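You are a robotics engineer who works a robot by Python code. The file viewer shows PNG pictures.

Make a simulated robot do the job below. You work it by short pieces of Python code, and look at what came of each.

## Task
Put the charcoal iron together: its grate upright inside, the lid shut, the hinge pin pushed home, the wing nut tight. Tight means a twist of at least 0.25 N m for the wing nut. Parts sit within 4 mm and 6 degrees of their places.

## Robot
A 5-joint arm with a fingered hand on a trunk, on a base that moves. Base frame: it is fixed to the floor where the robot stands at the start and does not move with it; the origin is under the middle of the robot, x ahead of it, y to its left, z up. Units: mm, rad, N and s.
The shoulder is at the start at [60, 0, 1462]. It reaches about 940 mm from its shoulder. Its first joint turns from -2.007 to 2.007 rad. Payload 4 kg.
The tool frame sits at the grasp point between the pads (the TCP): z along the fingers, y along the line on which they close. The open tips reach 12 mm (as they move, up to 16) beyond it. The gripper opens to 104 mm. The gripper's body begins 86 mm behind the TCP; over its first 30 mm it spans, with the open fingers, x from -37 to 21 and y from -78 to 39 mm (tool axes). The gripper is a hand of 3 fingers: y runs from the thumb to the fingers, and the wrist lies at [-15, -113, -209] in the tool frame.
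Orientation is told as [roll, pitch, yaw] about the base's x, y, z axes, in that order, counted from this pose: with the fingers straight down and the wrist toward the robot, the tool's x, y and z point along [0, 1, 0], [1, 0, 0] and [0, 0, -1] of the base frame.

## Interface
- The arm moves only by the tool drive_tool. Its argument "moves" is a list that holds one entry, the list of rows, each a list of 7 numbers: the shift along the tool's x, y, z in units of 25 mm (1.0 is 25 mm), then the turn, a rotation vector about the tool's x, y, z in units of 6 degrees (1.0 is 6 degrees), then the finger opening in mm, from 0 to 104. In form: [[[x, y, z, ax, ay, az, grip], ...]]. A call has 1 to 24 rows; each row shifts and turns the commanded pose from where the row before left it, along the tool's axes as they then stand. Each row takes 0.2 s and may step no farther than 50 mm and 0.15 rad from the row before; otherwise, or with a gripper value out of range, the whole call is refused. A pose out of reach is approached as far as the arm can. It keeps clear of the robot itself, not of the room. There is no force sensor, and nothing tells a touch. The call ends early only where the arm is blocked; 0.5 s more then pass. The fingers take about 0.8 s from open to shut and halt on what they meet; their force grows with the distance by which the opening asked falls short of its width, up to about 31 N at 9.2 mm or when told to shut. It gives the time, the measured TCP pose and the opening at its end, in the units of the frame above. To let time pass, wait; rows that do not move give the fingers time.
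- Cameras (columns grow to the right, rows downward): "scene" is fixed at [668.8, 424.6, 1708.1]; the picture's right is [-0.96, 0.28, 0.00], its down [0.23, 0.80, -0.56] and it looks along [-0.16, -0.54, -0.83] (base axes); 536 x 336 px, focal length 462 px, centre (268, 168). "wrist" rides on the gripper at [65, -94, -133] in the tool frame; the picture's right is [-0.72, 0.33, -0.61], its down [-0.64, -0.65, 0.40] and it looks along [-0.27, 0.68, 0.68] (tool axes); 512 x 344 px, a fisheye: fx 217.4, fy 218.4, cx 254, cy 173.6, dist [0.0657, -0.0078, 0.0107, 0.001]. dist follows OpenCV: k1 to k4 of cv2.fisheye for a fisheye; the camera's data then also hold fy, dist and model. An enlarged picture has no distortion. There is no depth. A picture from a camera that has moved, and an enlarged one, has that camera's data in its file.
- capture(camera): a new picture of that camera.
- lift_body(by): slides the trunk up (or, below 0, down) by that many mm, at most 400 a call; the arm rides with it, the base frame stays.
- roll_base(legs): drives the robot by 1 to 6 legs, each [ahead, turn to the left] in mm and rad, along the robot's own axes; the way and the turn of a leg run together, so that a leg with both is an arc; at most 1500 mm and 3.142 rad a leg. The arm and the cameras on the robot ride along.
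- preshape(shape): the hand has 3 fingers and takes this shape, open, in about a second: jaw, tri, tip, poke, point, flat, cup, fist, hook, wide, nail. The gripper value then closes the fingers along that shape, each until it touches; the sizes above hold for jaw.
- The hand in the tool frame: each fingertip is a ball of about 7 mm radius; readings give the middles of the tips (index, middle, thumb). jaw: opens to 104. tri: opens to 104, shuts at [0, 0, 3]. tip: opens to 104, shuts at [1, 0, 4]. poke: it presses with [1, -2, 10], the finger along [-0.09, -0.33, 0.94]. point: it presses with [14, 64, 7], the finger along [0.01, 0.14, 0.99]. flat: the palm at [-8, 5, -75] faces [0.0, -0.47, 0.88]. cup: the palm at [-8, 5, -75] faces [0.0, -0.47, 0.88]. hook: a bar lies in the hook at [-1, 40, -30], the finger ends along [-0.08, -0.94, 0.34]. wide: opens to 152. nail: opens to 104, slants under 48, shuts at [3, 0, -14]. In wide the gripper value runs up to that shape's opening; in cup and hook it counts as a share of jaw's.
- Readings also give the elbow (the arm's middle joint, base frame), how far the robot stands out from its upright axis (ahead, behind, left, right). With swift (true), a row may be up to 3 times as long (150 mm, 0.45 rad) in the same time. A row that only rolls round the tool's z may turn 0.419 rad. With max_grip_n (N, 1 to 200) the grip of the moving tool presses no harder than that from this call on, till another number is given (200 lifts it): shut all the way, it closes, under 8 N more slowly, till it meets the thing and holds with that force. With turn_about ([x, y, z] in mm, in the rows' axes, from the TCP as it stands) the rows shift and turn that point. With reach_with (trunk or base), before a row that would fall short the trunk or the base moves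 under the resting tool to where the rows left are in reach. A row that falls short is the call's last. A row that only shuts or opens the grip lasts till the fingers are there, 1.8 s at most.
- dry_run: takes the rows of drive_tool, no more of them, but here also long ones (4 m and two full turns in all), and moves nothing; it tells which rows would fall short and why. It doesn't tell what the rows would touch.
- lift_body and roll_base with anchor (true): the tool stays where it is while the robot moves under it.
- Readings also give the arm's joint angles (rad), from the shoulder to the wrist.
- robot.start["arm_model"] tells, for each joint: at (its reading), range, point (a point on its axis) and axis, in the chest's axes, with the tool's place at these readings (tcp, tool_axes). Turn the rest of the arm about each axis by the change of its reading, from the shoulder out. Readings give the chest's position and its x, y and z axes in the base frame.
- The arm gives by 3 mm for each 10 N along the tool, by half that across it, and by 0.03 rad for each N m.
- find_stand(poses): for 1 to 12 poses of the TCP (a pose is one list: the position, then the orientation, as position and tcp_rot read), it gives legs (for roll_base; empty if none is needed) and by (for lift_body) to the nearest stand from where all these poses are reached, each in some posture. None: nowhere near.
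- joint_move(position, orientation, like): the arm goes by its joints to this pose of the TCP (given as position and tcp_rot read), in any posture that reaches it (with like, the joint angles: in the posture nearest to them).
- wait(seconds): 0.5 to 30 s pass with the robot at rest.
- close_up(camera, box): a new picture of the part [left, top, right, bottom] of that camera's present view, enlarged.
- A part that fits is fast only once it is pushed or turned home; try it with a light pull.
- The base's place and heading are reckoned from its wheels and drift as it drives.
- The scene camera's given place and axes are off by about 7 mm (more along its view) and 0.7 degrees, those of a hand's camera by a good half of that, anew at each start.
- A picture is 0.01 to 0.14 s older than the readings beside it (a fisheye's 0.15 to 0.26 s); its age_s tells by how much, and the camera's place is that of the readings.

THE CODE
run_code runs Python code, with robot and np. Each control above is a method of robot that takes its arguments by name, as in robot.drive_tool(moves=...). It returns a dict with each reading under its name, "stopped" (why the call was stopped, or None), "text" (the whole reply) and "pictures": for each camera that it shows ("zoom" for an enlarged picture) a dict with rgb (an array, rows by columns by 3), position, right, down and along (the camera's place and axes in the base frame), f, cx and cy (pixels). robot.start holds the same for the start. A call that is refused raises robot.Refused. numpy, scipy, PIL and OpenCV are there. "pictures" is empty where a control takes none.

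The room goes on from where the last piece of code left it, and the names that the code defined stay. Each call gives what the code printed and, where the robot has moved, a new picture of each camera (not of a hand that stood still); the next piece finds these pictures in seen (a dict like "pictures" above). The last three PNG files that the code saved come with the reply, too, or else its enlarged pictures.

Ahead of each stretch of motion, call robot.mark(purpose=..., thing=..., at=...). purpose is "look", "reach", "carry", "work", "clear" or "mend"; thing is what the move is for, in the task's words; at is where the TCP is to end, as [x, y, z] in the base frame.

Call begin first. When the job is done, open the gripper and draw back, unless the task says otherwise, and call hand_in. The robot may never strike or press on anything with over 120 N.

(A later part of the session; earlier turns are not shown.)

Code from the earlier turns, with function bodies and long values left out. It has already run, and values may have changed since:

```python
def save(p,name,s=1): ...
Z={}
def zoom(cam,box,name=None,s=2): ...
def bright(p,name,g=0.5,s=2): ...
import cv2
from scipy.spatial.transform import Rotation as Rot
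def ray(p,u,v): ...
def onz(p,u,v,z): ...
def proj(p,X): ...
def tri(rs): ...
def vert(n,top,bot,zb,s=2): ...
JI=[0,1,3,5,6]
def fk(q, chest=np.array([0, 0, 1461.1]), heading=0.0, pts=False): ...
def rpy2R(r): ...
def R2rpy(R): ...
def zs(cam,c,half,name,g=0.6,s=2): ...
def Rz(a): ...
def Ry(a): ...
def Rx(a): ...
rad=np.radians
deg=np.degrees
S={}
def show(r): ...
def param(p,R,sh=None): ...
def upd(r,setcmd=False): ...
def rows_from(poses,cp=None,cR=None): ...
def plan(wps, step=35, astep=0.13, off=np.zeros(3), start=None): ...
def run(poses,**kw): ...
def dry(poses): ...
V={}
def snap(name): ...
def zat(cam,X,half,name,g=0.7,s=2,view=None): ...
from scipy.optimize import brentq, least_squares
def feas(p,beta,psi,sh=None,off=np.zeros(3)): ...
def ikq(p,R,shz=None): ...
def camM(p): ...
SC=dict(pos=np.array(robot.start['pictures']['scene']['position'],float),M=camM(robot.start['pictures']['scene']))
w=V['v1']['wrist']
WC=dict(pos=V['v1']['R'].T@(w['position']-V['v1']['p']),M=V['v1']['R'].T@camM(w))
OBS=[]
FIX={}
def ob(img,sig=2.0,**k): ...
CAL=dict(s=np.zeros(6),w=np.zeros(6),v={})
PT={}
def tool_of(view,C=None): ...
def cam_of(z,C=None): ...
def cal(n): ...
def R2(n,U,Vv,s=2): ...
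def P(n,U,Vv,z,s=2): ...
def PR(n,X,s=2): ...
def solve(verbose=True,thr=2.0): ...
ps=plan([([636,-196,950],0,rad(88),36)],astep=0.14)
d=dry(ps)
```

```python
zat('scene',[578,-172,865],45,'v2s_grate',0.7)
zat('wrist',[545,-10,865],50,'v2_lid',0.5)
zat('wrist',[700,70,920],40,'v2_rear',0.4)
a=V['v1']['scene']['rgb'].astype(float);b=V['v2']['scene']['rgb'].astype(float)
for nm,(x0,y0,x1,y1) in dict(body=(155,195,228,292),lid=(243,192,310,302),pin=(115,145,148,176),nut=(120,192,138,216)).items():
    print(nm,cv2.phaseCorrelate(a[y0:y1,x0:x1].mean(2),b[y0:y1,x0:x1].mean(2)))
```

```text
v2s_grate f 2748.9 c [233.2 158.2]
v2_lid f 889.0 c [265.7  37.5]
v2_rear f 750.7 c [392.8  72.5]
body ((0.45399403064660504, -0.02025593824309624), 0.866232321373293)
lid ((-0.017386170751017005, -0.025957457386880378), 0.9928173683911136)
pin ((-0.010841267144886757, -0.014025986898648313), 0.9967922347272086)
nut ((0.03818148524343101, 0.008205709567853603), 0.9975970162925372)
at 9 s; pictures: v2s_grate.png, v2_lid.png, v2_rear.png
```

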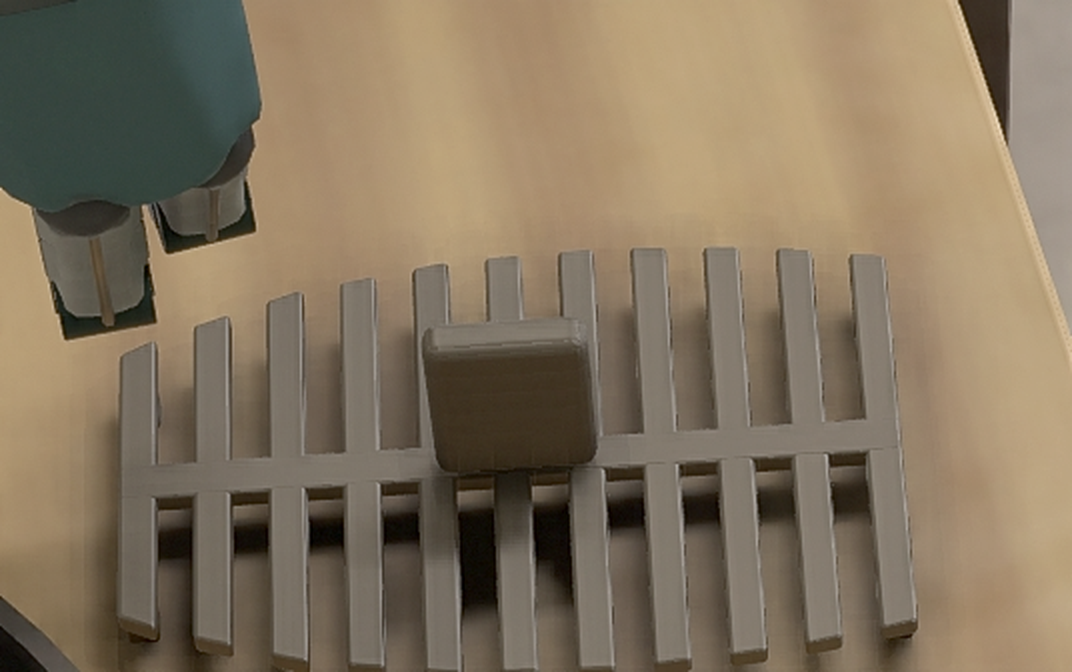

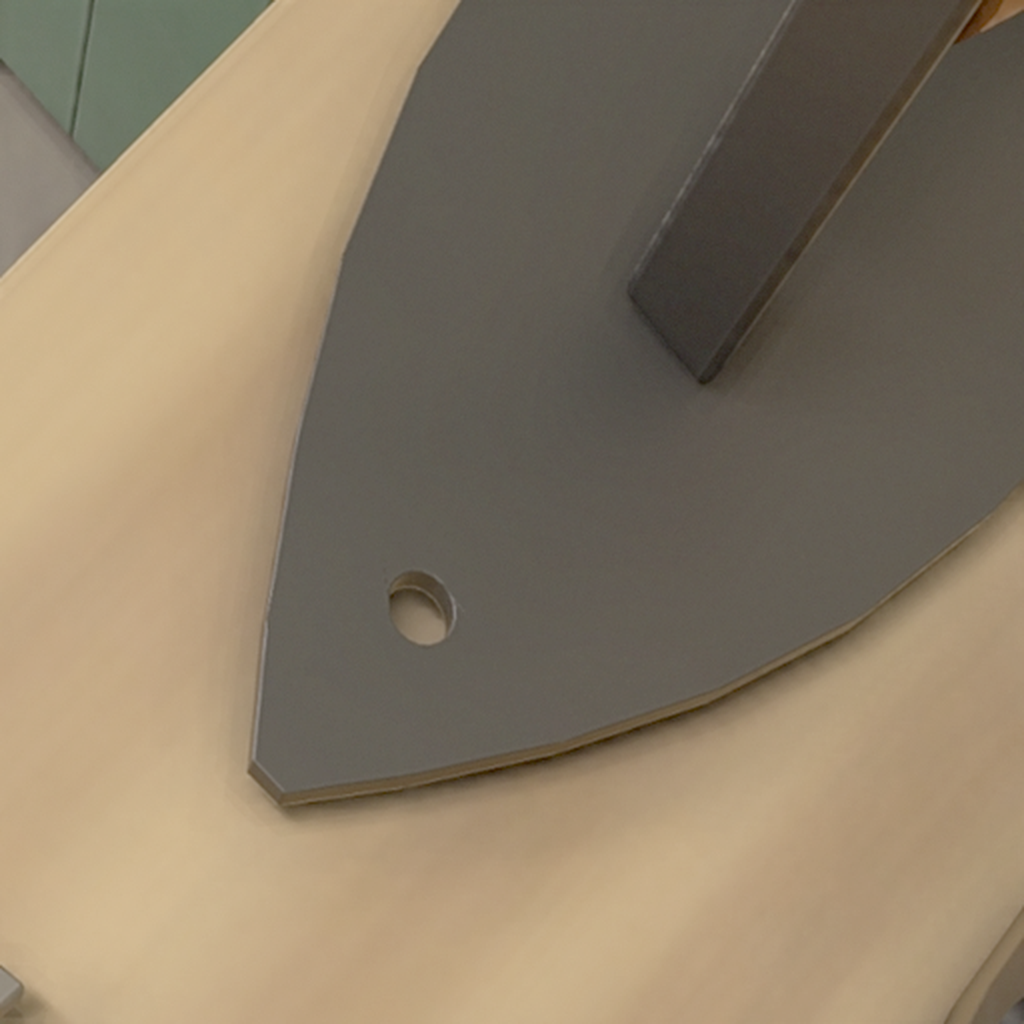

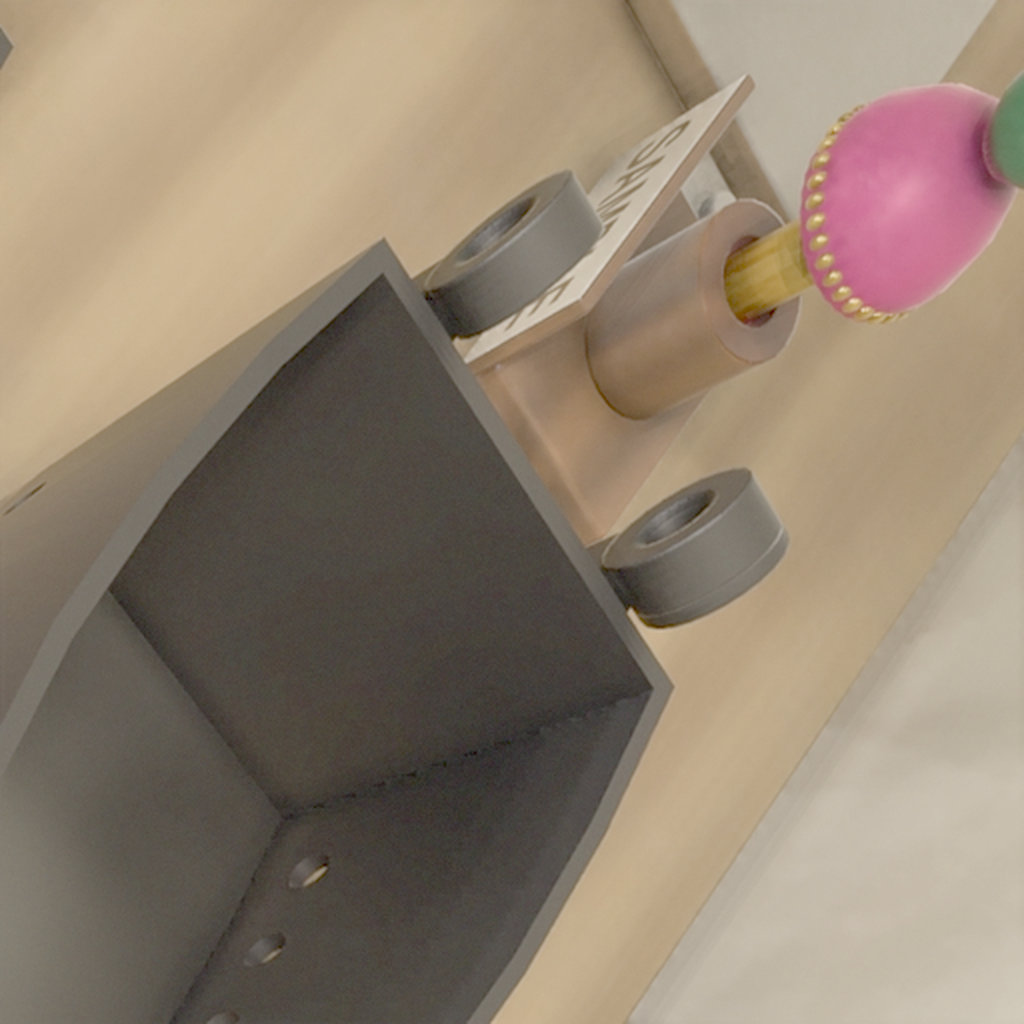

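```python
zat('wrist',[795,-225,865],32,'v2_pin',0.7)
zat('wrist',[468,-288,846],25,'v2_corner',0.7)
zat('wrist',[578,-172,865],62,'v2_grate2',0.6)
```

```text
v2_pin f 1338.7 c [303.3 274.5]
v2_corner f 1215.7 c [ 76.2 168.6]
v2_grate2 f 797.2 c [202.9 148. ]
at 9 s; pictures: v2_pin.png, v2_corner.png, v2_grate2.png
```

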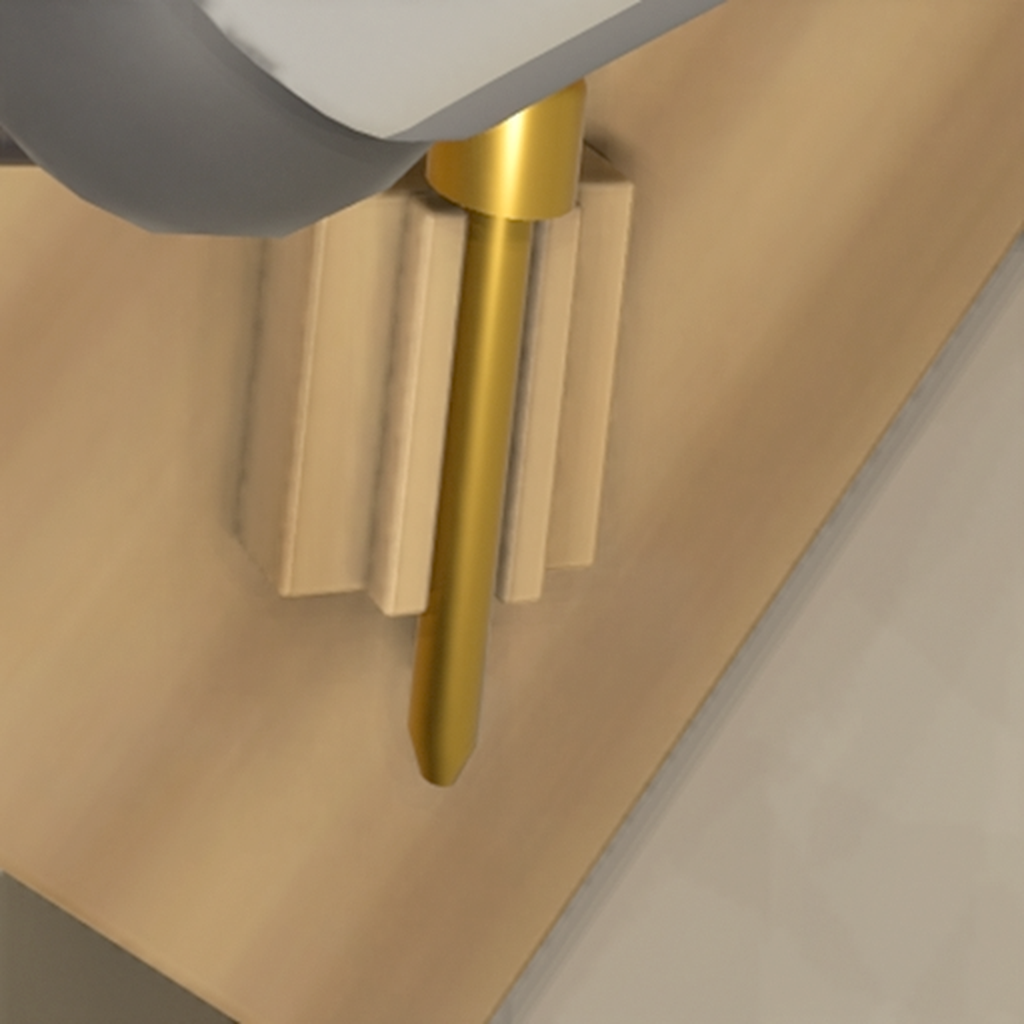

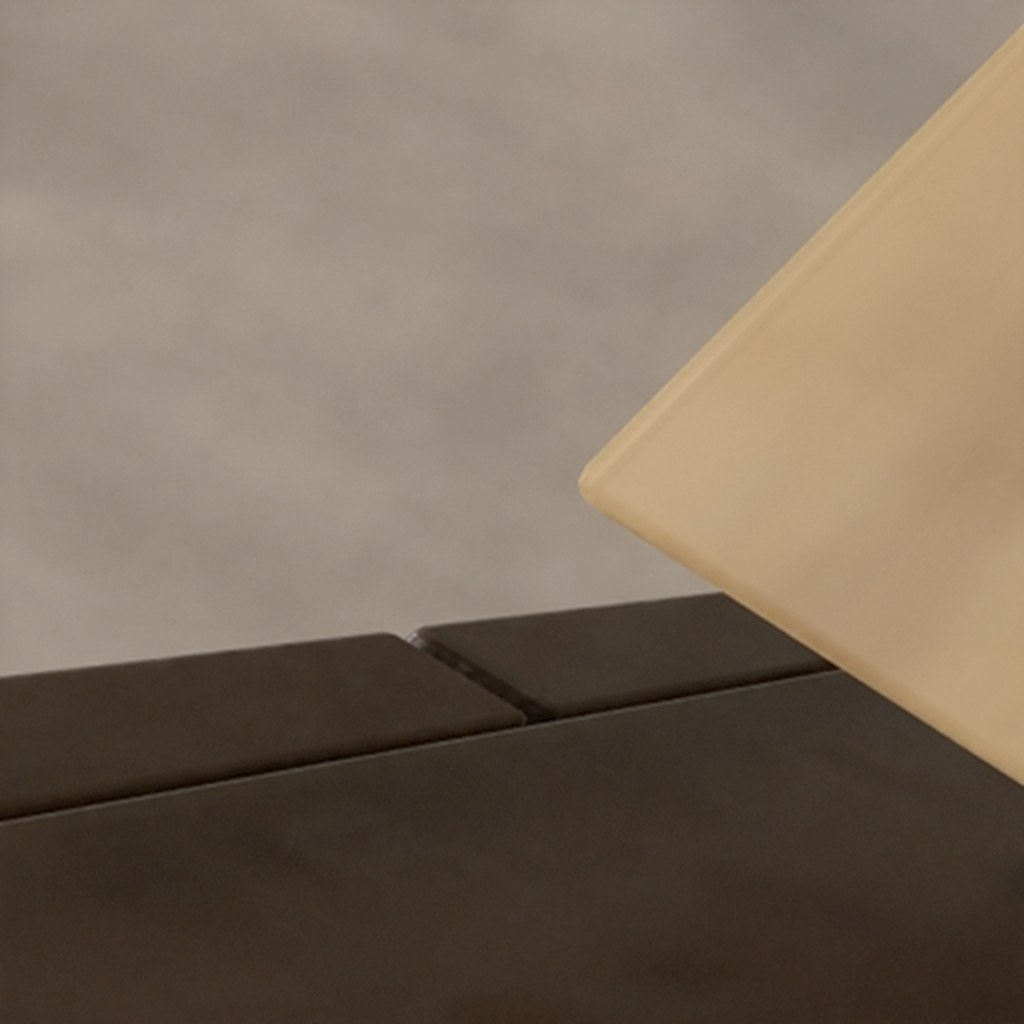

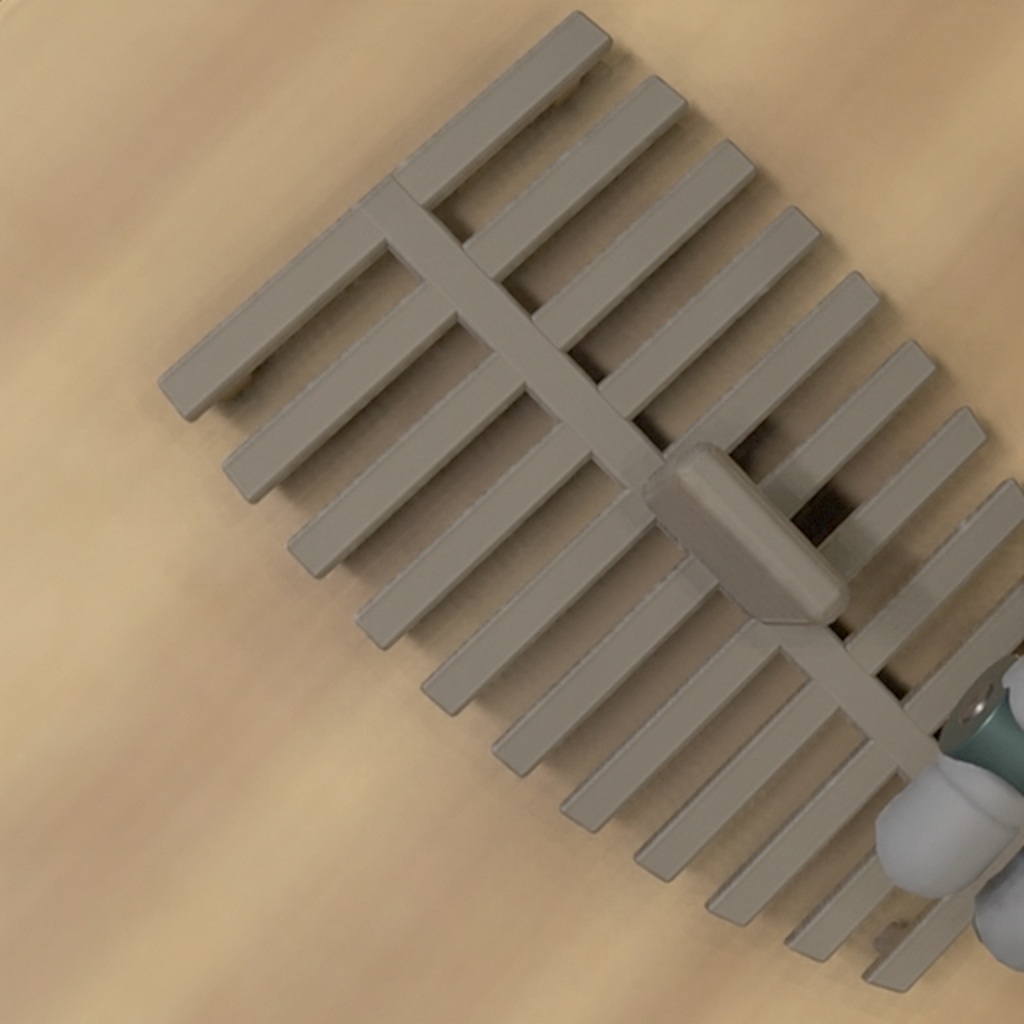

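```python
def zbox(cam,box,name,g=0.7,s=2):
    z=robot.close_up(camera=cam,box=[float(b) for b in box])['pictures']['zoom'];z['view']=list(V)[-1];z['cam']=cam
    Z[name]=z;bright(z,name,g,s);return z
zbox('scene',[150,238,240,294],'v2_hinge',0.6)
zbox('scene',[156,170,200,198],'v2_stud',0.8)
zbox('wrist',[380,0,480,90],'v2_orn',0.6)
```

```text
at 9 s; pictures: v2_hinge.png, v2_stud.png, v2_orn.png
```

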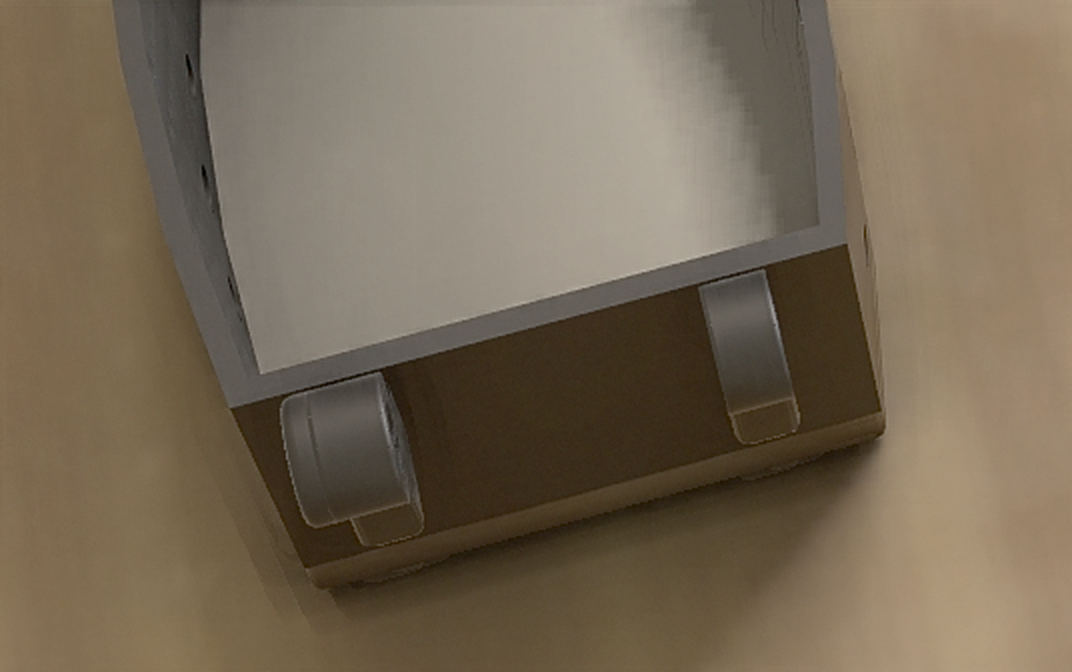

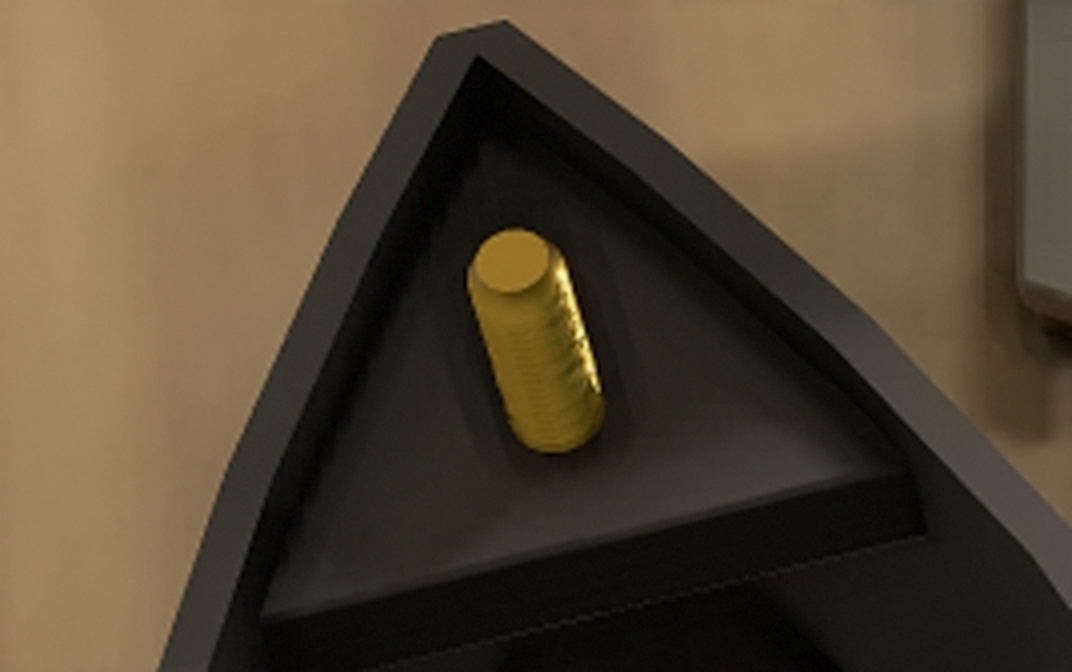

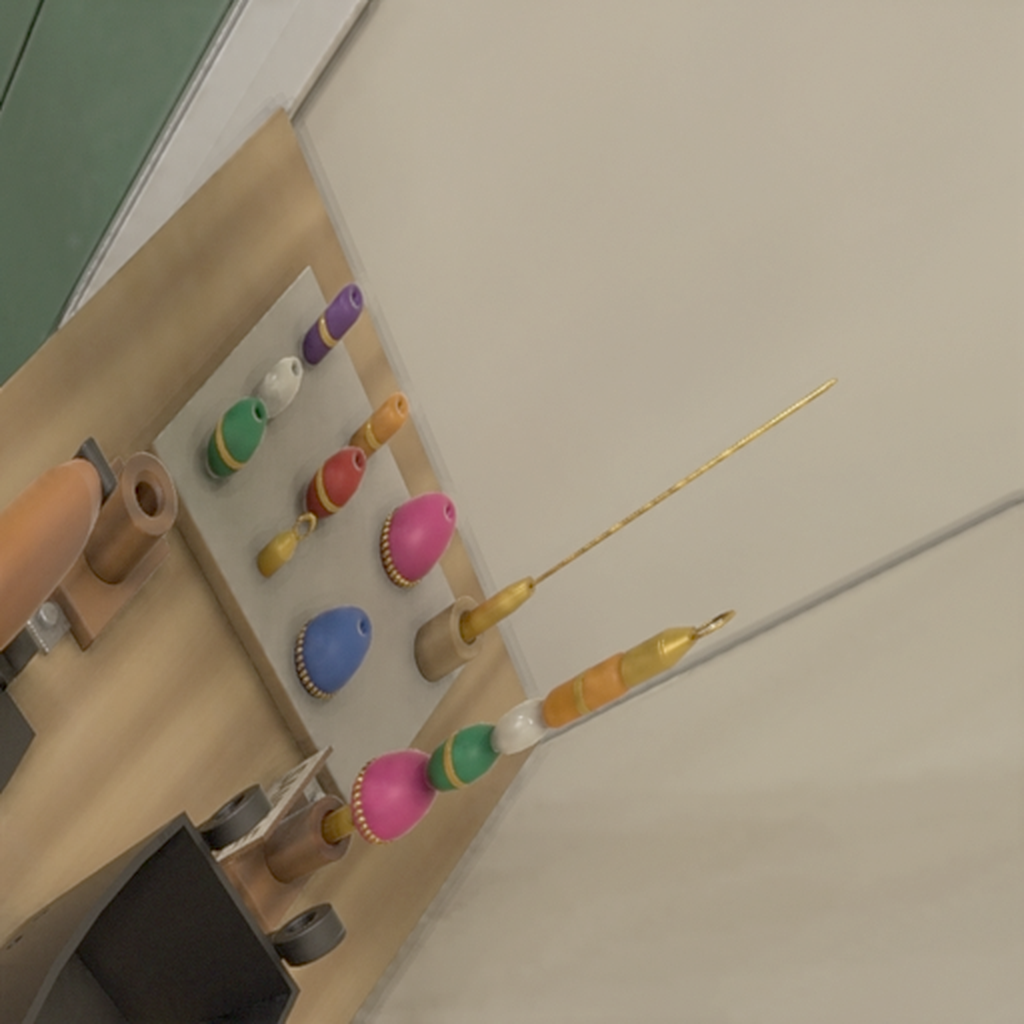

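```python
ob('v2s_grate',kf0=(868,256),kf1=(793,250),kf2=(720,249),kf3=(648,250),kf4=(576,252),kf5=(503,257),kf6=(430,267),kf7=(358,281),kf8=(284,297),kf9=(212,322),kf10=(139,350),kn0=(900,623),kn1=(824,639),kn2=(749,651),kn3=(673,661))
ob('v2_grate2',kf0=(174,402),kf1=(238,484),kf2=(303,561),kf3=(371,634),kf4=(437,701),kf5=(508,763),kf6=(577,820),kf7=(652,869),kf8=(726,915),kf9=(804,953),kf10=(883,985),kn0=(595,25),kn1=(670,89),kn2=(742,154),kn3=(807,219))
ob('v2_lid',hole=(422,608),lidtip=(270,778));ob('v2_corner',4,tc=(584,486))
ob('v2_hand',1.5,HA=(514,280),HB=(481,123),HC=(367,312),HD=(331,155));ob('v0_hand',1.5,HD=(937,105))
ob('z_hinge',rearL=(230,407),rearR=(847,243),rinL=(259,373),rinR=(818,226));ob('v2_rear',rearL=(673,686),rearR=(384,238),rinL=(653,687),rinR=(383,274))
ob('z_pin',3,pintip=(114,187),crA=(265,192),crB=(104,322),crC=(417,316),crD=(258,448));ob('v2_pin',3,pintip=(438,779),crA=(283,595),crB=(592,565),crD=(633,183))
ob('v1_pin',3,crD=(430,702),crC=(291,897))
FIX['Hi33']=[5.8,24.1,4.4];FIX['Hm33']=[-10.8,24.4,4.5]
ob('v2_grate',7,Hi33=(692,441),Hm33=(779,497))
solve()
T=848
print('ornament base',P('v2_orn',285,868,T+12),'needle base',P('v2_orn',440,660,T+10),'holder',P('v2_orn',110,565,T+10))
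print(vert('v2_orn',(733,612),(285,868),T+12),vert('v2_orn',(835,380),(440,660),T+10),vert('v2_orn',(148,493),(110,565),T+10))
```

```text
rms 4.87 scene [-34.2   5.9  28.3  16.1 -57.5 -10.2] [5.9 5.6 7.7 4.5 4.1 6.2] wrist [ 16.4   8.9  -1.3  28.5 -15.3  99.5] [1.4 1.4 1.6 4.4 5.2 7.4]
  v0 [ 0.1 -0.1  0.   0.6 -0.   0.2]
  v1 [ 8.   1.2  0.1 -1.9  1.   4.5]
  v2 [ -9.8  -0.9  -0.2   1.   -0.7 -26.7]
  big z_grate gf0 [6.9 1.8]
  big z_grate gf1 [4.  1.8]
  big v1_grate gf0 [4.2 0.4]
  big z_lidtip lidtip [ 6.3 -1.7]
  big v1_lid hole [-44.6  -1. ]
  big v1_lid lidtip [-34.3   0.4]
  big s_corner tc [  12.1 -125.6]
  big v1_corner tc [ -0.6 -12.6]
  big v1_hand HB [-4.2 -0.1]
  big v1_hand HC [ 5.1 -0.7]
  big v1_hand Hm70 [ 0.2 16.4]
  big v1_hand Ht70 [-20.3  -9.3]
  big v1_grate Hi70 [ 2.5 16.9]
  big v2s_grate kf4 [-4.  0.]
  big v2s_grate kf5 [-7.1 -0.2]
  big v2s_grate kf6 [-9.  -0.5]
  big v2s_grate kf7 [-12.2  -0.9]
  big v2s_grate kf8 [-13.5  -1.2]
  big v2s_grate kf9 [-17.3  -1.5]
  big v2s_grate kf10 [-19.   -1.9]
  big v2_grate2 kf7 [-2.2 -4. ]
  big v2_grate2 kf8 [-2.1 -4.7]
  big v2_grate2 kf9 [-2.1 -5.7]
  big v2_grate2 kf10 [-2. -7.]
  big v2_lid hole [ 2.4 61.3]
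  big v2_lid lidtip [14.7 77. ]
  big z_pin crA [ 5.3 10.8]
  big z_pin crC [ 5.4 10.3]
  big z_pin crD [5.8 6.6]
  big v2_pin crD [ 6.2 22.6]
  big v1_pin crD [-23.2   1.6]
  big v1_pin crC [9.3 3.3]
  big v2_grate Hi33 [ 5.6 15.4]
  big v2_grate Hm33 [ 2.9 20.4]
HA [ -9.9  -3.9 -92.9] [1.2 1.1 2.3]
HB [  -8.4  -30.7 -113. ] [1.3 1.1 2.4]
HC [-36.2  -4.1 -91.1] [1.4 1.2 2.3]
HD [ -34.4  -30.7 -111.8] [1.4 1.2 2.4]
crA [ 811.4 -281.8  830.2] [4.3 2.3 3.3]
crB [ 846.1 -258.5  836.6] [4.5 2.3 3.1]
crC [ 784.9 -236.3  837.5] [4.2 2.2 3.8]
crD [ 818.9 -214.8  839.5] [4.5 2.1 3.2]
gf0 [ 576.6 -248.4  844.8] [2.3 1.8 3.4]
gf1 [ 591.1 -252.4  844.2] [2.3 1.8 3.3]
gf2 [ 605.8 -256.5  842.4] [2.4 1.8 3.3]
gf3 [ 620.4 -258.2  843. ] [2.5 1.8 3.2]
gf4 [ 634.6 -259.6  844.1] [2.6 1.7 3.1]
gn1 [ 595.3 -157.8  852.6] [2.6 1.2 2.6]
gn3 [ 624.  -157.9  851.1] [2.8 1.2 2.6]
gn5 [ 652.6 -160.4  851. ] [3.  1.2 2.7]
gn7 [ 681.1 -166.3  850.4] [3.3 1.3 2.7]
gn9 [ 709.6 -176.5  849.3] [3.5 1.4 2.8]
hole [558.2 -28.2 848.6] [2.8 1.8 2.4]
kf0 [ 514.7 -184.   828.4] [1.9 1.2 2.9]
kf1 [ 528.9 -189.5  829.5] [2.  1.2 2.9]
kf10 [ 663.4 -203.3  838.9] [3.2 1.5 3. ]
kf2 [ 543.1 -194.5  829.5] [2.1 1.2 2.9]
kf3 [ 557.6 -198.7  829.9] [2.2 1.2 2.9]
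kf4 [ 571.9 -202.3  831. ] [2.3 1.2 2.9]
kf5 [ 586.9 -204.8  832.8] [2.4 1.2 2.9]
kf6 [ 601.8 -207.   833.3] [2.5 1.2 2.9]
kf7 [ 617.  -207.4  835.1] [2.7 1.3 2.9]
kf8 [ 632.2 -207.4  836.7] [2.8 1.3 2.9]
kf9 [ 647.9 -205.9  837.5] [3.  1.4 2.9]
kn0 [534.1 -96.8 834.1] [2.3 1.5 2.5]
kn1 [548.9 -97.5 834.8] [2.4 1.4 2.5]
kn2 [563.6 -98.9 835.9] [2.5 1.4 2.5]
kn3 [ 578.1 -100.9  836.7] [2.6 1.3 2.6]
lidtip [556.5 -63.  849.1] [2.7 1.6 2.5]
nosein [ 712.8 -125.1  925. ] [3.6 1.3 2.2]
nut [ 839.8 -129.4  844.2] [4.8 2.  3. ]
pintip [ 840.2 -290.8  838.2] [4.4 2.5 3.1]
rearL [764.6  84.  921.7] [4.8 2.5 2.6]
rearR [666.7  86.6 920.2] [4.  2.5 2.4]
rinL [759.6  79.8 922.1] [4.7 2.4 2.5]
rinR [670.2  82.6 920.3] [4.  2.5 2.3]
shelfL [742.8 -83.4 912.6] [4.  1.5 2.3]
stud [712.4 -93.  941. ] [3.7 1.3 2.1]
tc [ 486.3 -239.5  931.6] [1.8 2.  3.5]
ornament base [779.87  207.688 860.   ] needle base [800.743 385.463 858.   ] holder [602.878 214.764 858.   ]
(array([779.87 , 207.688, 860.   ]), array([764.515, 216.062, 993.301])) (array([800.743, 385.463, 858.   ]), array([786.884, 391.244, 973.138])) (array([602.878, 214.764, 858.   ]), array([594.75 , 215.706, 880.258]))
at 9 s; pictures: none, as the robot has not moved
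```

```python
for v in V:
    w=V[v]['wrist'];print(v,V[v]['R'].T@(w['position']-V[v]['p']),deg(Rot.from_matrix(WC['M'].T@V[v]['R'].T@camM(w)).as_rotvec()),V[v]['scene']['position'],V[v]['scene']['along'])
for n in ['v2_lid','v2_grate2','v2_corner','v2_rear','v2_pin','v1_lid']:
    z=Z[n];print(n,z['position'],z['along'],z['right'],z['f'],z['cx'],z['cy'],z['rgb'].shape)
print(V['v2']['wrist']['along'],V['v2']['wrist']['right'])
ALL=list(OBS)
def reset():
    CAL['s']=np.zeros(6);CAL['w']=np.zeros(6);CAL['v']={};PT.clear()
reset();OBS[:]=[o for o in ALL if not(Z[o[0]]['view']=='v2' and Z[o[0]]['cam']=='wrist')];solve(['H'])
for o in ALL:
    if Z[o[0]]['view']=='v2' and Z[o[0]]['cam']=='wrist' and(o[1] in PT or o[1] in FIX):
        X=PT.get(o[1],FIX.get(o[1]))
        if o[1][0]=='H':p,R=tool_of('v2');X=p+R@X
        print(o,PR(o[0],X))
```

```text
v0 [  65.528  -93.537 -131.712] [0.164 0.136 0.201] [ 668.8  424.6 1708.1] [-0.155 -0.539 -0.828]
v1 [  63.473  -92.699 -131.684] [ 0. -0.  0.] [ 668.8  424.6 1708.1] [-0.155 -0.539 -0.828]
v2 [  64.683  -96.176 -132.11 ] [-0.051  0.309  0.059] [ 668.8  424.6 1708.1] [-0.155 -0.539 -0.828]
v2_lid [ 573.  -191.  1113.9] [ 0.271  0.129 -0.954] [0.744 0.601 0.292] 889.0 194.7 877.9 (512, 512, 3)
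v2_grate2 [ 573.  -191.  1113.9] [ 0.271  0.129 -0.954] [0.744 0.601 0.292] 797.2 470.0 364.7 (512, 512, 3)
v2_corner [ 573.  -191.  1113.9] [ 0.271  0.129 -0.954] [0.744 0.601 0.292] 1215.7 1499.5 293.1 (512, 512, 3)
v2_rear [ 573.  -191.  1113.9] [ 0.271  0.129 -0.954] [0.744 0.601 0.292] 750.7 -369.9 716.0 (512, 512, 3)
v2_pin [ 573.  -191.  1113.9] [ 0.271  0.129 -0.954] [0.744 0.601 0.292] 1338.7 -89.7 -434.5 (512, 512, 3)
v1_lid [ 510.5 -146.7 1148. ] [ 0.4   -0.28  -0.873] [ 0.808 -0.343  0.48 ] 621.7 699.5 734.5 (512, 512, 3)
[ 0.271  0.129 -0.954] [0.743 0.602 0.292]
rms 0.72 scene [-6.6  9.5  4.1  2.2  5.2  5.4] [3.9 3.3 4.4 3.9 4.4 3.7] wrist [ 3.  -5.  -0.2 -0.1 -4.2  9.3] [1.1 1.  1.3 4.9 4.2 4.6]
  v0 [ 0.1 -0.1  0.1  0.2  0.1 -0.1]
  v1 [-0.2  0.4 -0.3 -0.6 -0.  -0.2]
  v2 [ 0.1 -0.3  0.3  0.6  0.2 -0.1]
  big z_pin crC [ 7.  12.5]
  big v1_pin crC [14.3  3.2]
HA [   5.6    1.1 -118.8] [0.9 0.8 1.6]
HB [   5.3  -23.8 -137. ] [1.  0.8 1.6]
HC [ -19.2    1.8 -118.8] [1.  0.9 1.6]
HD [ -19.3  -23.1 -137.3] [1.1 0.9 1.6]
('v2_lid', 'hole', 422, 608, 2.0) [[405.467 586.493]]
('v2_lid', 'lidtip', 270, 778, 2.0) [[252.418 763.139]]
('v2_corner', 'tc', 584, 486, 4) [[580.624 509.919]]
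('v2_pin', 'crD', 633, 183, 3) [[624.582 147.951]]
('v2_grate', 'Hi33', 692, 441, 7) [[691.938 432.965]]
('v2_grate', 'Hm33', 779, 497, 7) [[773.393 501.348]]
at 9 s; pictures: none, as the robot has not moved
```

```python
WC['pos']=np.array([65,-94,-132.5])
ALL=[o for o in ALL if not(o[0]=='v1_pin' and o[1]=='crC')]
def trial(f,verbose=False):
    reset();OBS[:]=[o for o in ALL if f(o)];solve(verbose,thr=2.5)
print('no k');trial(lambda o:o[1][0]!='k')
print('no k no cr');trial(lambda o:o[1][0]!='k' and o[1][:2]!='cr')
print('no tc');trial(lambda o:o[1]!='tc')
```

```text
no k
rms 0.42 scene [-7.3  9.6  2.1 -0.   1.2  2.4] [3.1 3.  3.6 3.  2.8 3.7] wrist [ 1.  -3.8  1.9 -5.7 -6.   5.1] [0.8 0.8 1.  3.  3.2 4.1]
  v0 [-0.1  0.   0.   0.1 -0.1  0. ]
  v1 [ 0.4  0.3 -0.3 -0.9 -0.2 -5.8]
  v2 [-0.3 -0.4  0.3  1.3  0.6  5.4]
no k no cr
rms 0.44 scene [-6.9  9.9  1.8 -0.4  1.8  2.5] [3.2 3.1 3.6 3.1 3.  3.7] wrist [ 1.  -3.7  1.7 -5.  -6.1  5.1] [0.8 0.9 1.  3.6 3.2 4.1]
  v0 [-0.1  0.   0.   0.  -0.1  0.1]
  v1 [ 0.5  0.3 -0.3 -0.9 -0.2 -5.6]
  v2 [-0.3 -0.4  0.3  1.2  0.5  5.4]
no tc
rms 4.45 scene [-37.6   6.   23.1  13.1 -59.5  -6.9] [6.1 5.7 7.6 4.6 4.4 6. ] wrist [ 13.8  10.8  -0.7  34.7 -18.   94. ] [1.4 1.4 1.5 4.5 5.3 7. ]
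  v0 [ 0.1 -0.1 -0.   0.5 -0.1  0.3]
  v1 [ 8.6  0.9  0.4 -1.9  1.3  4.1]
  v2 [ -9.9  -0.8  -0.4   1.2  -1.  -29.7]
  big z_grate gf0 [6.7 1.7]
  big z_lidtip lidtip [ 6.  -1.7]
  big v1_lid hole [-38.8  -1.9]
  big v1_lid lidtip [-29.6   0.3]
  big v1_hand HB [-4.1 -0.8]
  big v1_hand HC [ 6.1 -0.8]
  big v1_hand Ht70 [-21.8 -13.7]
  big v2s_grate kf5 [-7.3 -0.2]
  big v2s_grate kf6 [-9.3 -0.5]
  big v2s_grate kf7 [-12.7  -0.9]
  big v2s_grate kf8 [-14.1  -1.2]
  big v2s_grate kf9 [-18.   -1.5]
  big v2s_grate kf10 [-19.6  -1.9]
  big v2_grate2 kf8 [-2.1 -4.7]
  big v2_grate2 kf9 [-2.1 -5.7]
  big v2_grate2 kf10 [-2.  -7.1]
  big v2_lid hole [ 1.3 63.6]
  big v2_lid lidtip [11.2 81.2]
  big z_pin crA [ 5.3 10.4]
  big v2_pin crD [ 4.5 25.9]
  big v1_pin crD [-15.6   0.5]
  big v2_grate Hm33 [-0.  18.3]
at 9 s; pictures: none, as the robot has not moved
```

```python
trial(lambda o:o[1][0]!='k',['gf0','gn1','hole','tc'])
for o in ALL:
    if o[1] in('kf0','kf5','kf10','kn0'): print(o[0],o[1],P(o[0],o[2],o[3],862))
import time
time.sleep(0.6)
r=robot.capture(camera='wrist');print(r['text'],r['pictures']['wrist']['age_s'],r['pictures']['wrist']['position'])
snap('v2b')
z=zbox('scene',[188,130,278,186],'v2b_s');z=zbox('wrist',[140.9,86,264.9,210],'v2b_grate',0.6)
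```

```text
rms 0.42 scene [-7.3  9.6  2.1 -0.   1.2  2.4] [3.1 3.  3.6 3.  2.8 3.7] wrist [ 1.  -3.8  1.9 -5.7 -6.   5.1] [0.8 0.8 1.  3.  3.2 4.1]
  v0 [-0.1  0.   0.   0.1 -0.1  0. ]
  v1 [ 0.4  0.3 -0.3 -0.9 -0.2 -5.8]
  v2 [-0.3 -0.4  0.3  1.3  0.6  5.4]
gf0 [ 565.2 -237.   864.6] [0.6 1.  2. ]
gn1 [ 580.6 -152.5  863.6] [0.6 0.7 1.6]
hole [543.  -26.7 859.9] [0.8 0.8 1.5]
tc [ 469.1 -285.9  850.1] [0.9 1.4 2.5]
v2s_grate kf0 [ 505.129 -167.309  862.   ]
v2s_grate kf5 [ 572.269 -186.173  862.   ]
v2s_grate kf10 [ 643.387 -183.798  862.   ]
v2s_grate kn0 [521.633 -85.674 862.   ]
v2_grate2 kf0 [ 524.246 -193.068  862.   ]
v2_grate2 kf5 [ 592.588 -205.412  862.   ]
v2_grate2 kf10 [ 662.962 -197.592  862.   ]
v2_grate2 kn0 [ 533.268 -109.802  862.   ]
taken 0.2 [ 573.  -191.  1113.9]
at 9 s; pictures: v2b_s.png, v2b_grate.png
```

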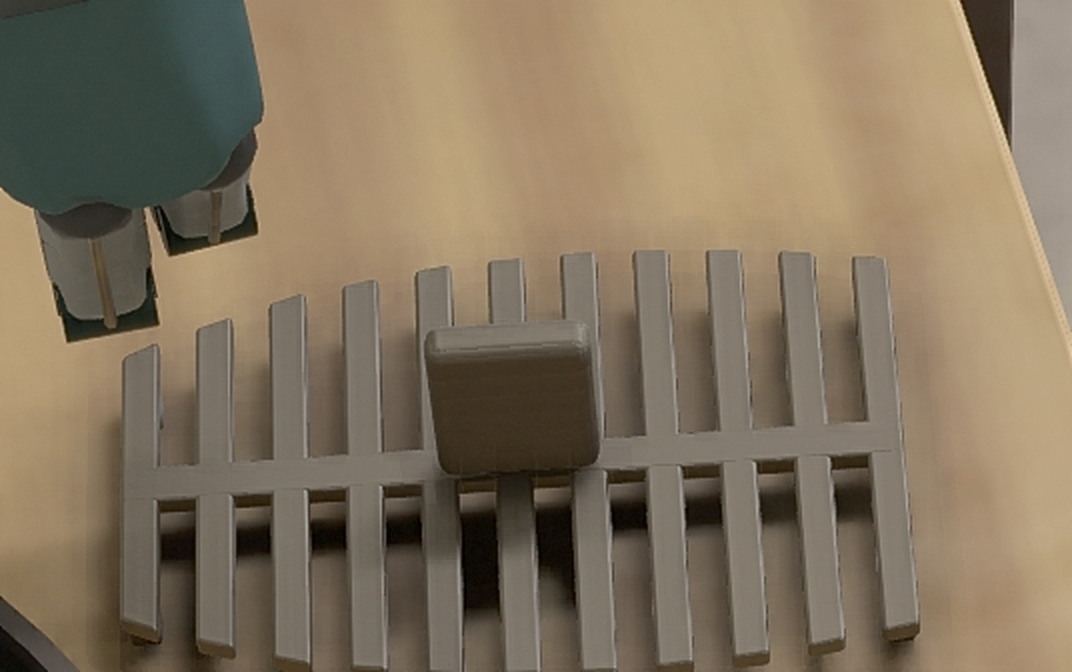

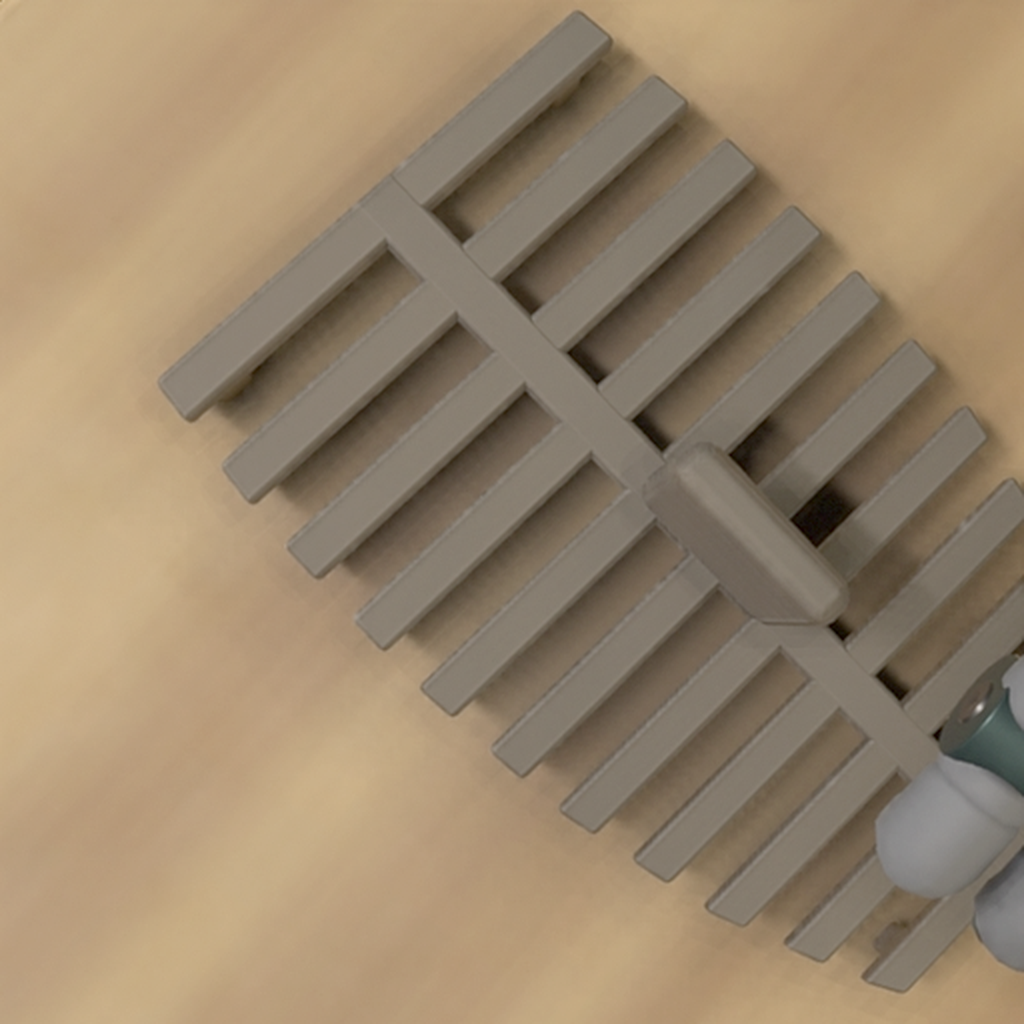

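```python
r=upd(robot.wait(seconds=1.0));show(r)
snap('v3')
zat('scene',[575,-135,865],50,'v3s_grate',0.7)
zat('wrist',[575,-135,865],62,'v3_grate',0.6)
zat('wrist',[545,-10,865],50,'v3_lid',0.5)
```

```text
t 9.8 pos [635.2, -196.8, 951.4] rot [0.004, 0.645, 1.537] w 32.8 stopped None
  tips [[5.9, 24.9, 3.7], [-10.8, 24.4, 4.5], [0.3, -24.6, 3.4]] q [0.361, 1.203, 0.0, 1.674, 0.0, 0.269, -1.894] chest [163.1, 0.5, 1431.5] [163.6, -2.3, 0.001]
  err [-0.8 -0.8  1.4] rot err deg [ 0.    0.18 -0.07]
v3s_grate f 2473.5 c [238.5 171.1]
v3_grate f 793.1 c [221.3 121.6]
v3_lid f 889.9 c [265.5  37.4]
at 10 s; pictures: scene, wrist, v3s_grate.png, v3_grate.png, v3_lid.png
```

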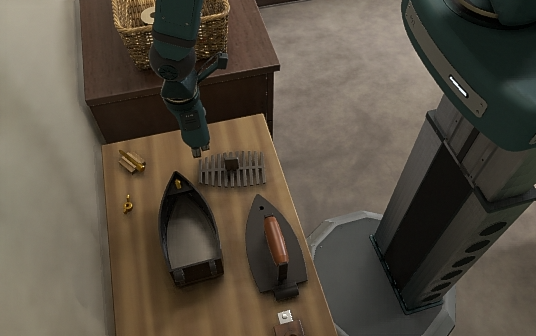

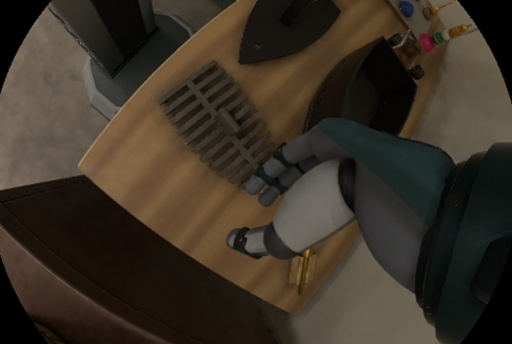

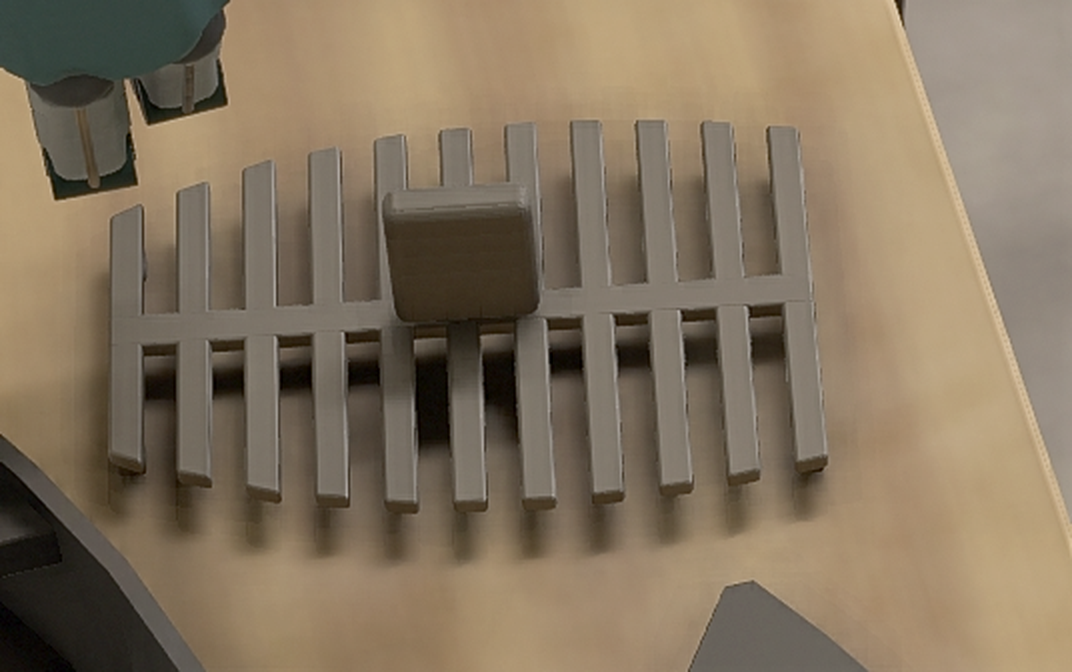

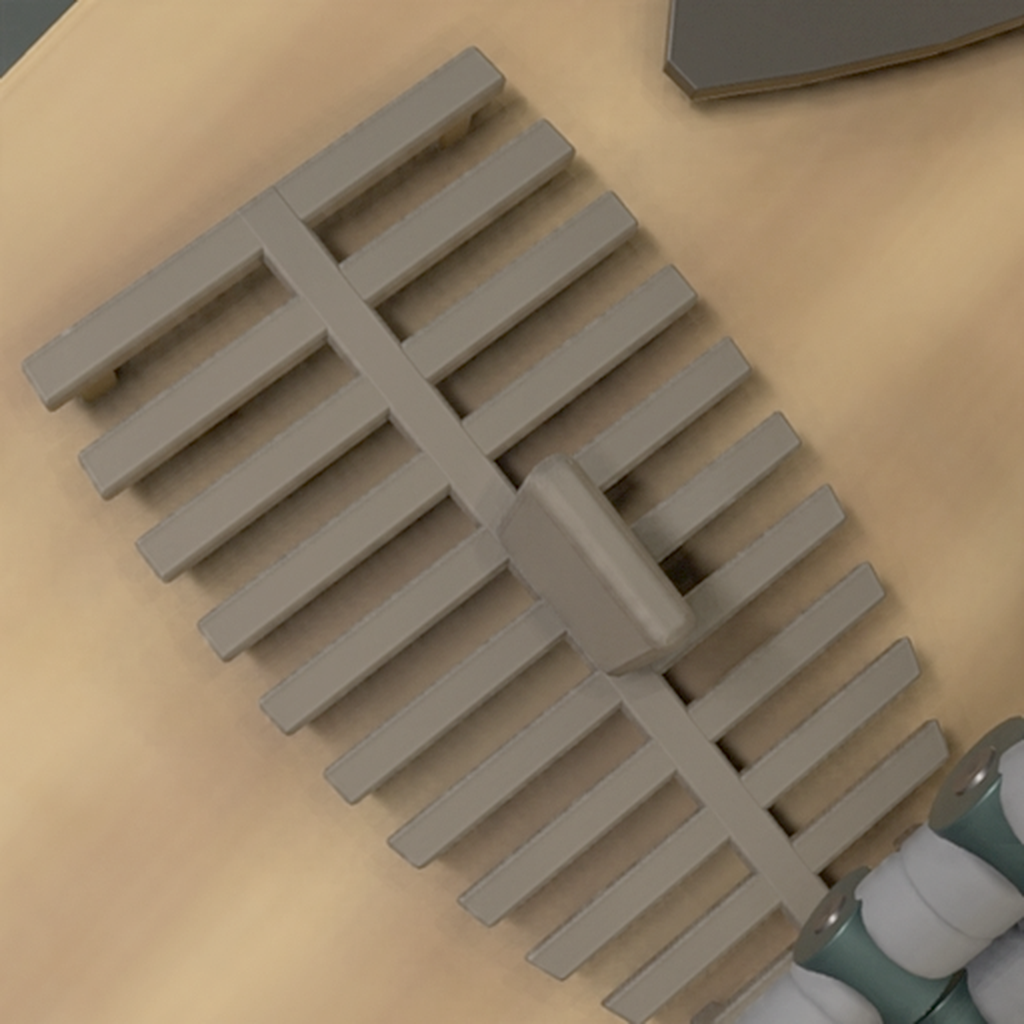

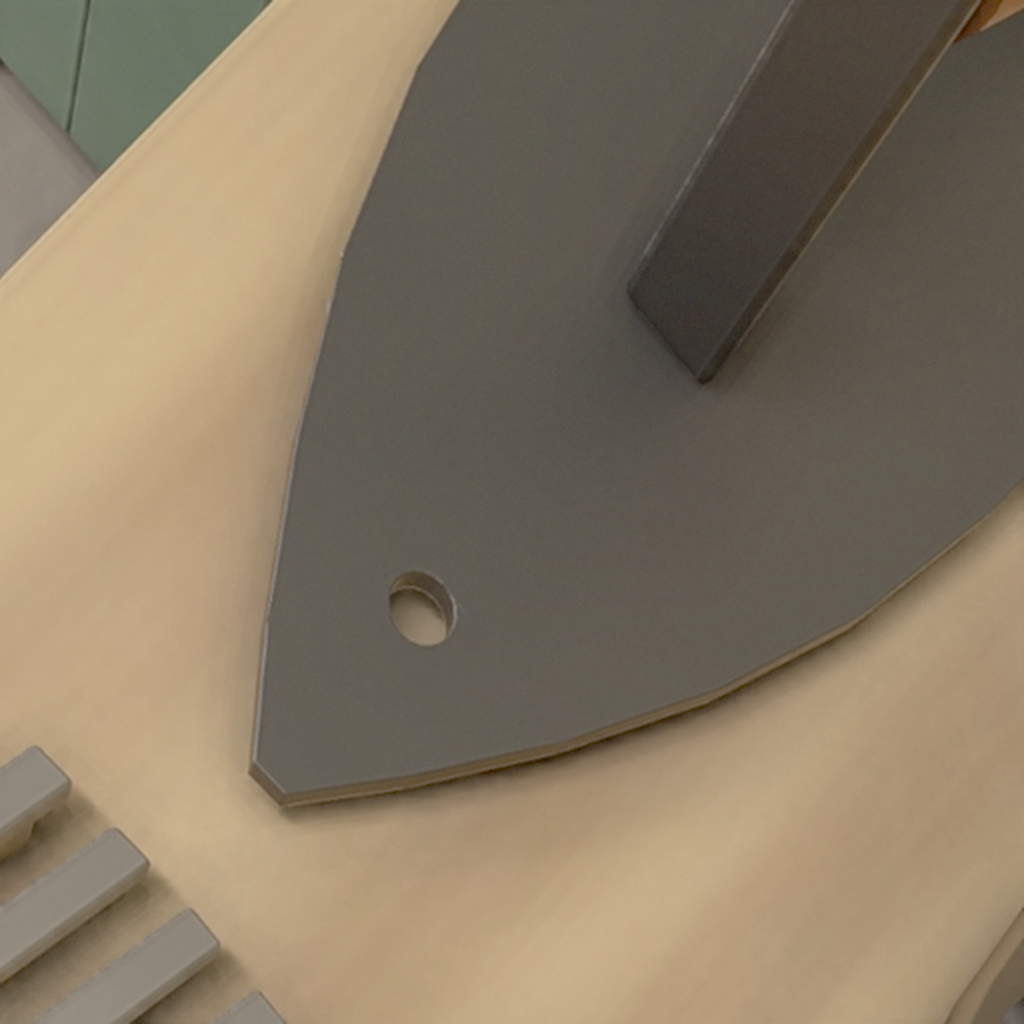

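```python
def fkr(r):
    return fk(np.array(r['joint angles'])[JI],chest=np.array([163.4,0.2,r['chest position'][2]]),heading=0.0)
for v in V:
    p,R=fkr(V[v]['r']);w=V[v]['wrist'];Rw=camM(w)@WC['M'].T;pw=w['position']-Rw@WC['pos']
    f=lambda R_:(1e3*Rot.from_matrix(R_@V[v]['cR'].T).as_rotvec()).round(1)
    print(v,'meas',(V[v]['p']-V[v]['cp']).round(1),f(V[v]['R']),'fk',(p-V[v]['cp']).round(1),f(R),'cam',(pw-V[v]['cp']).round(1),f(Rw))
```

```text
v0 meas [0. 0. 0.] [0. 0. 0.] fk [-0.3  0.9  0.4] [-1.3 -1.4 -0.4] cam [ 1.  -0.8  0. ] [-3.3 -3.8 -0.8]
v1 meas [ 0.4 -0.5  0.6] [1.1 3.  2.8] fk [ 0.   0.7 -0. ] [1.5 4.2 1.6] cam [ 1.8 -1.8 -0.5] [1.1 3.  2.8]
v2 meas [0.8 0.  0.1] [ 0.2  6.4 -1.7] fk [ 0.2 -0.1  1. ] [ 0.8  4.3 -0.8] cam [ 1.8 -1.6  1.4] [ 3.1  1.7 -2.6]
v2b meas [0.8 0.  0.1] [ 0.2  6.4 -1.7] fk [ 0.2 -0.1  1. ] [ 0.8  4.3 -0.8] cam [ 1.5 -1.6  1.4] [ 3.   1.4 -3.6]
v3 meas [-0.8 -0.8  1.4] [ 0.   3.2 -1.3] fk [-0.7 -0.2  0.8] [ 0.8  4.3 -2.8] cam [ 1.5 -1.6  1.4] [ 2.8  1.1 -5.1]
at 10 s; pictures: none, as the robot has not moved
```

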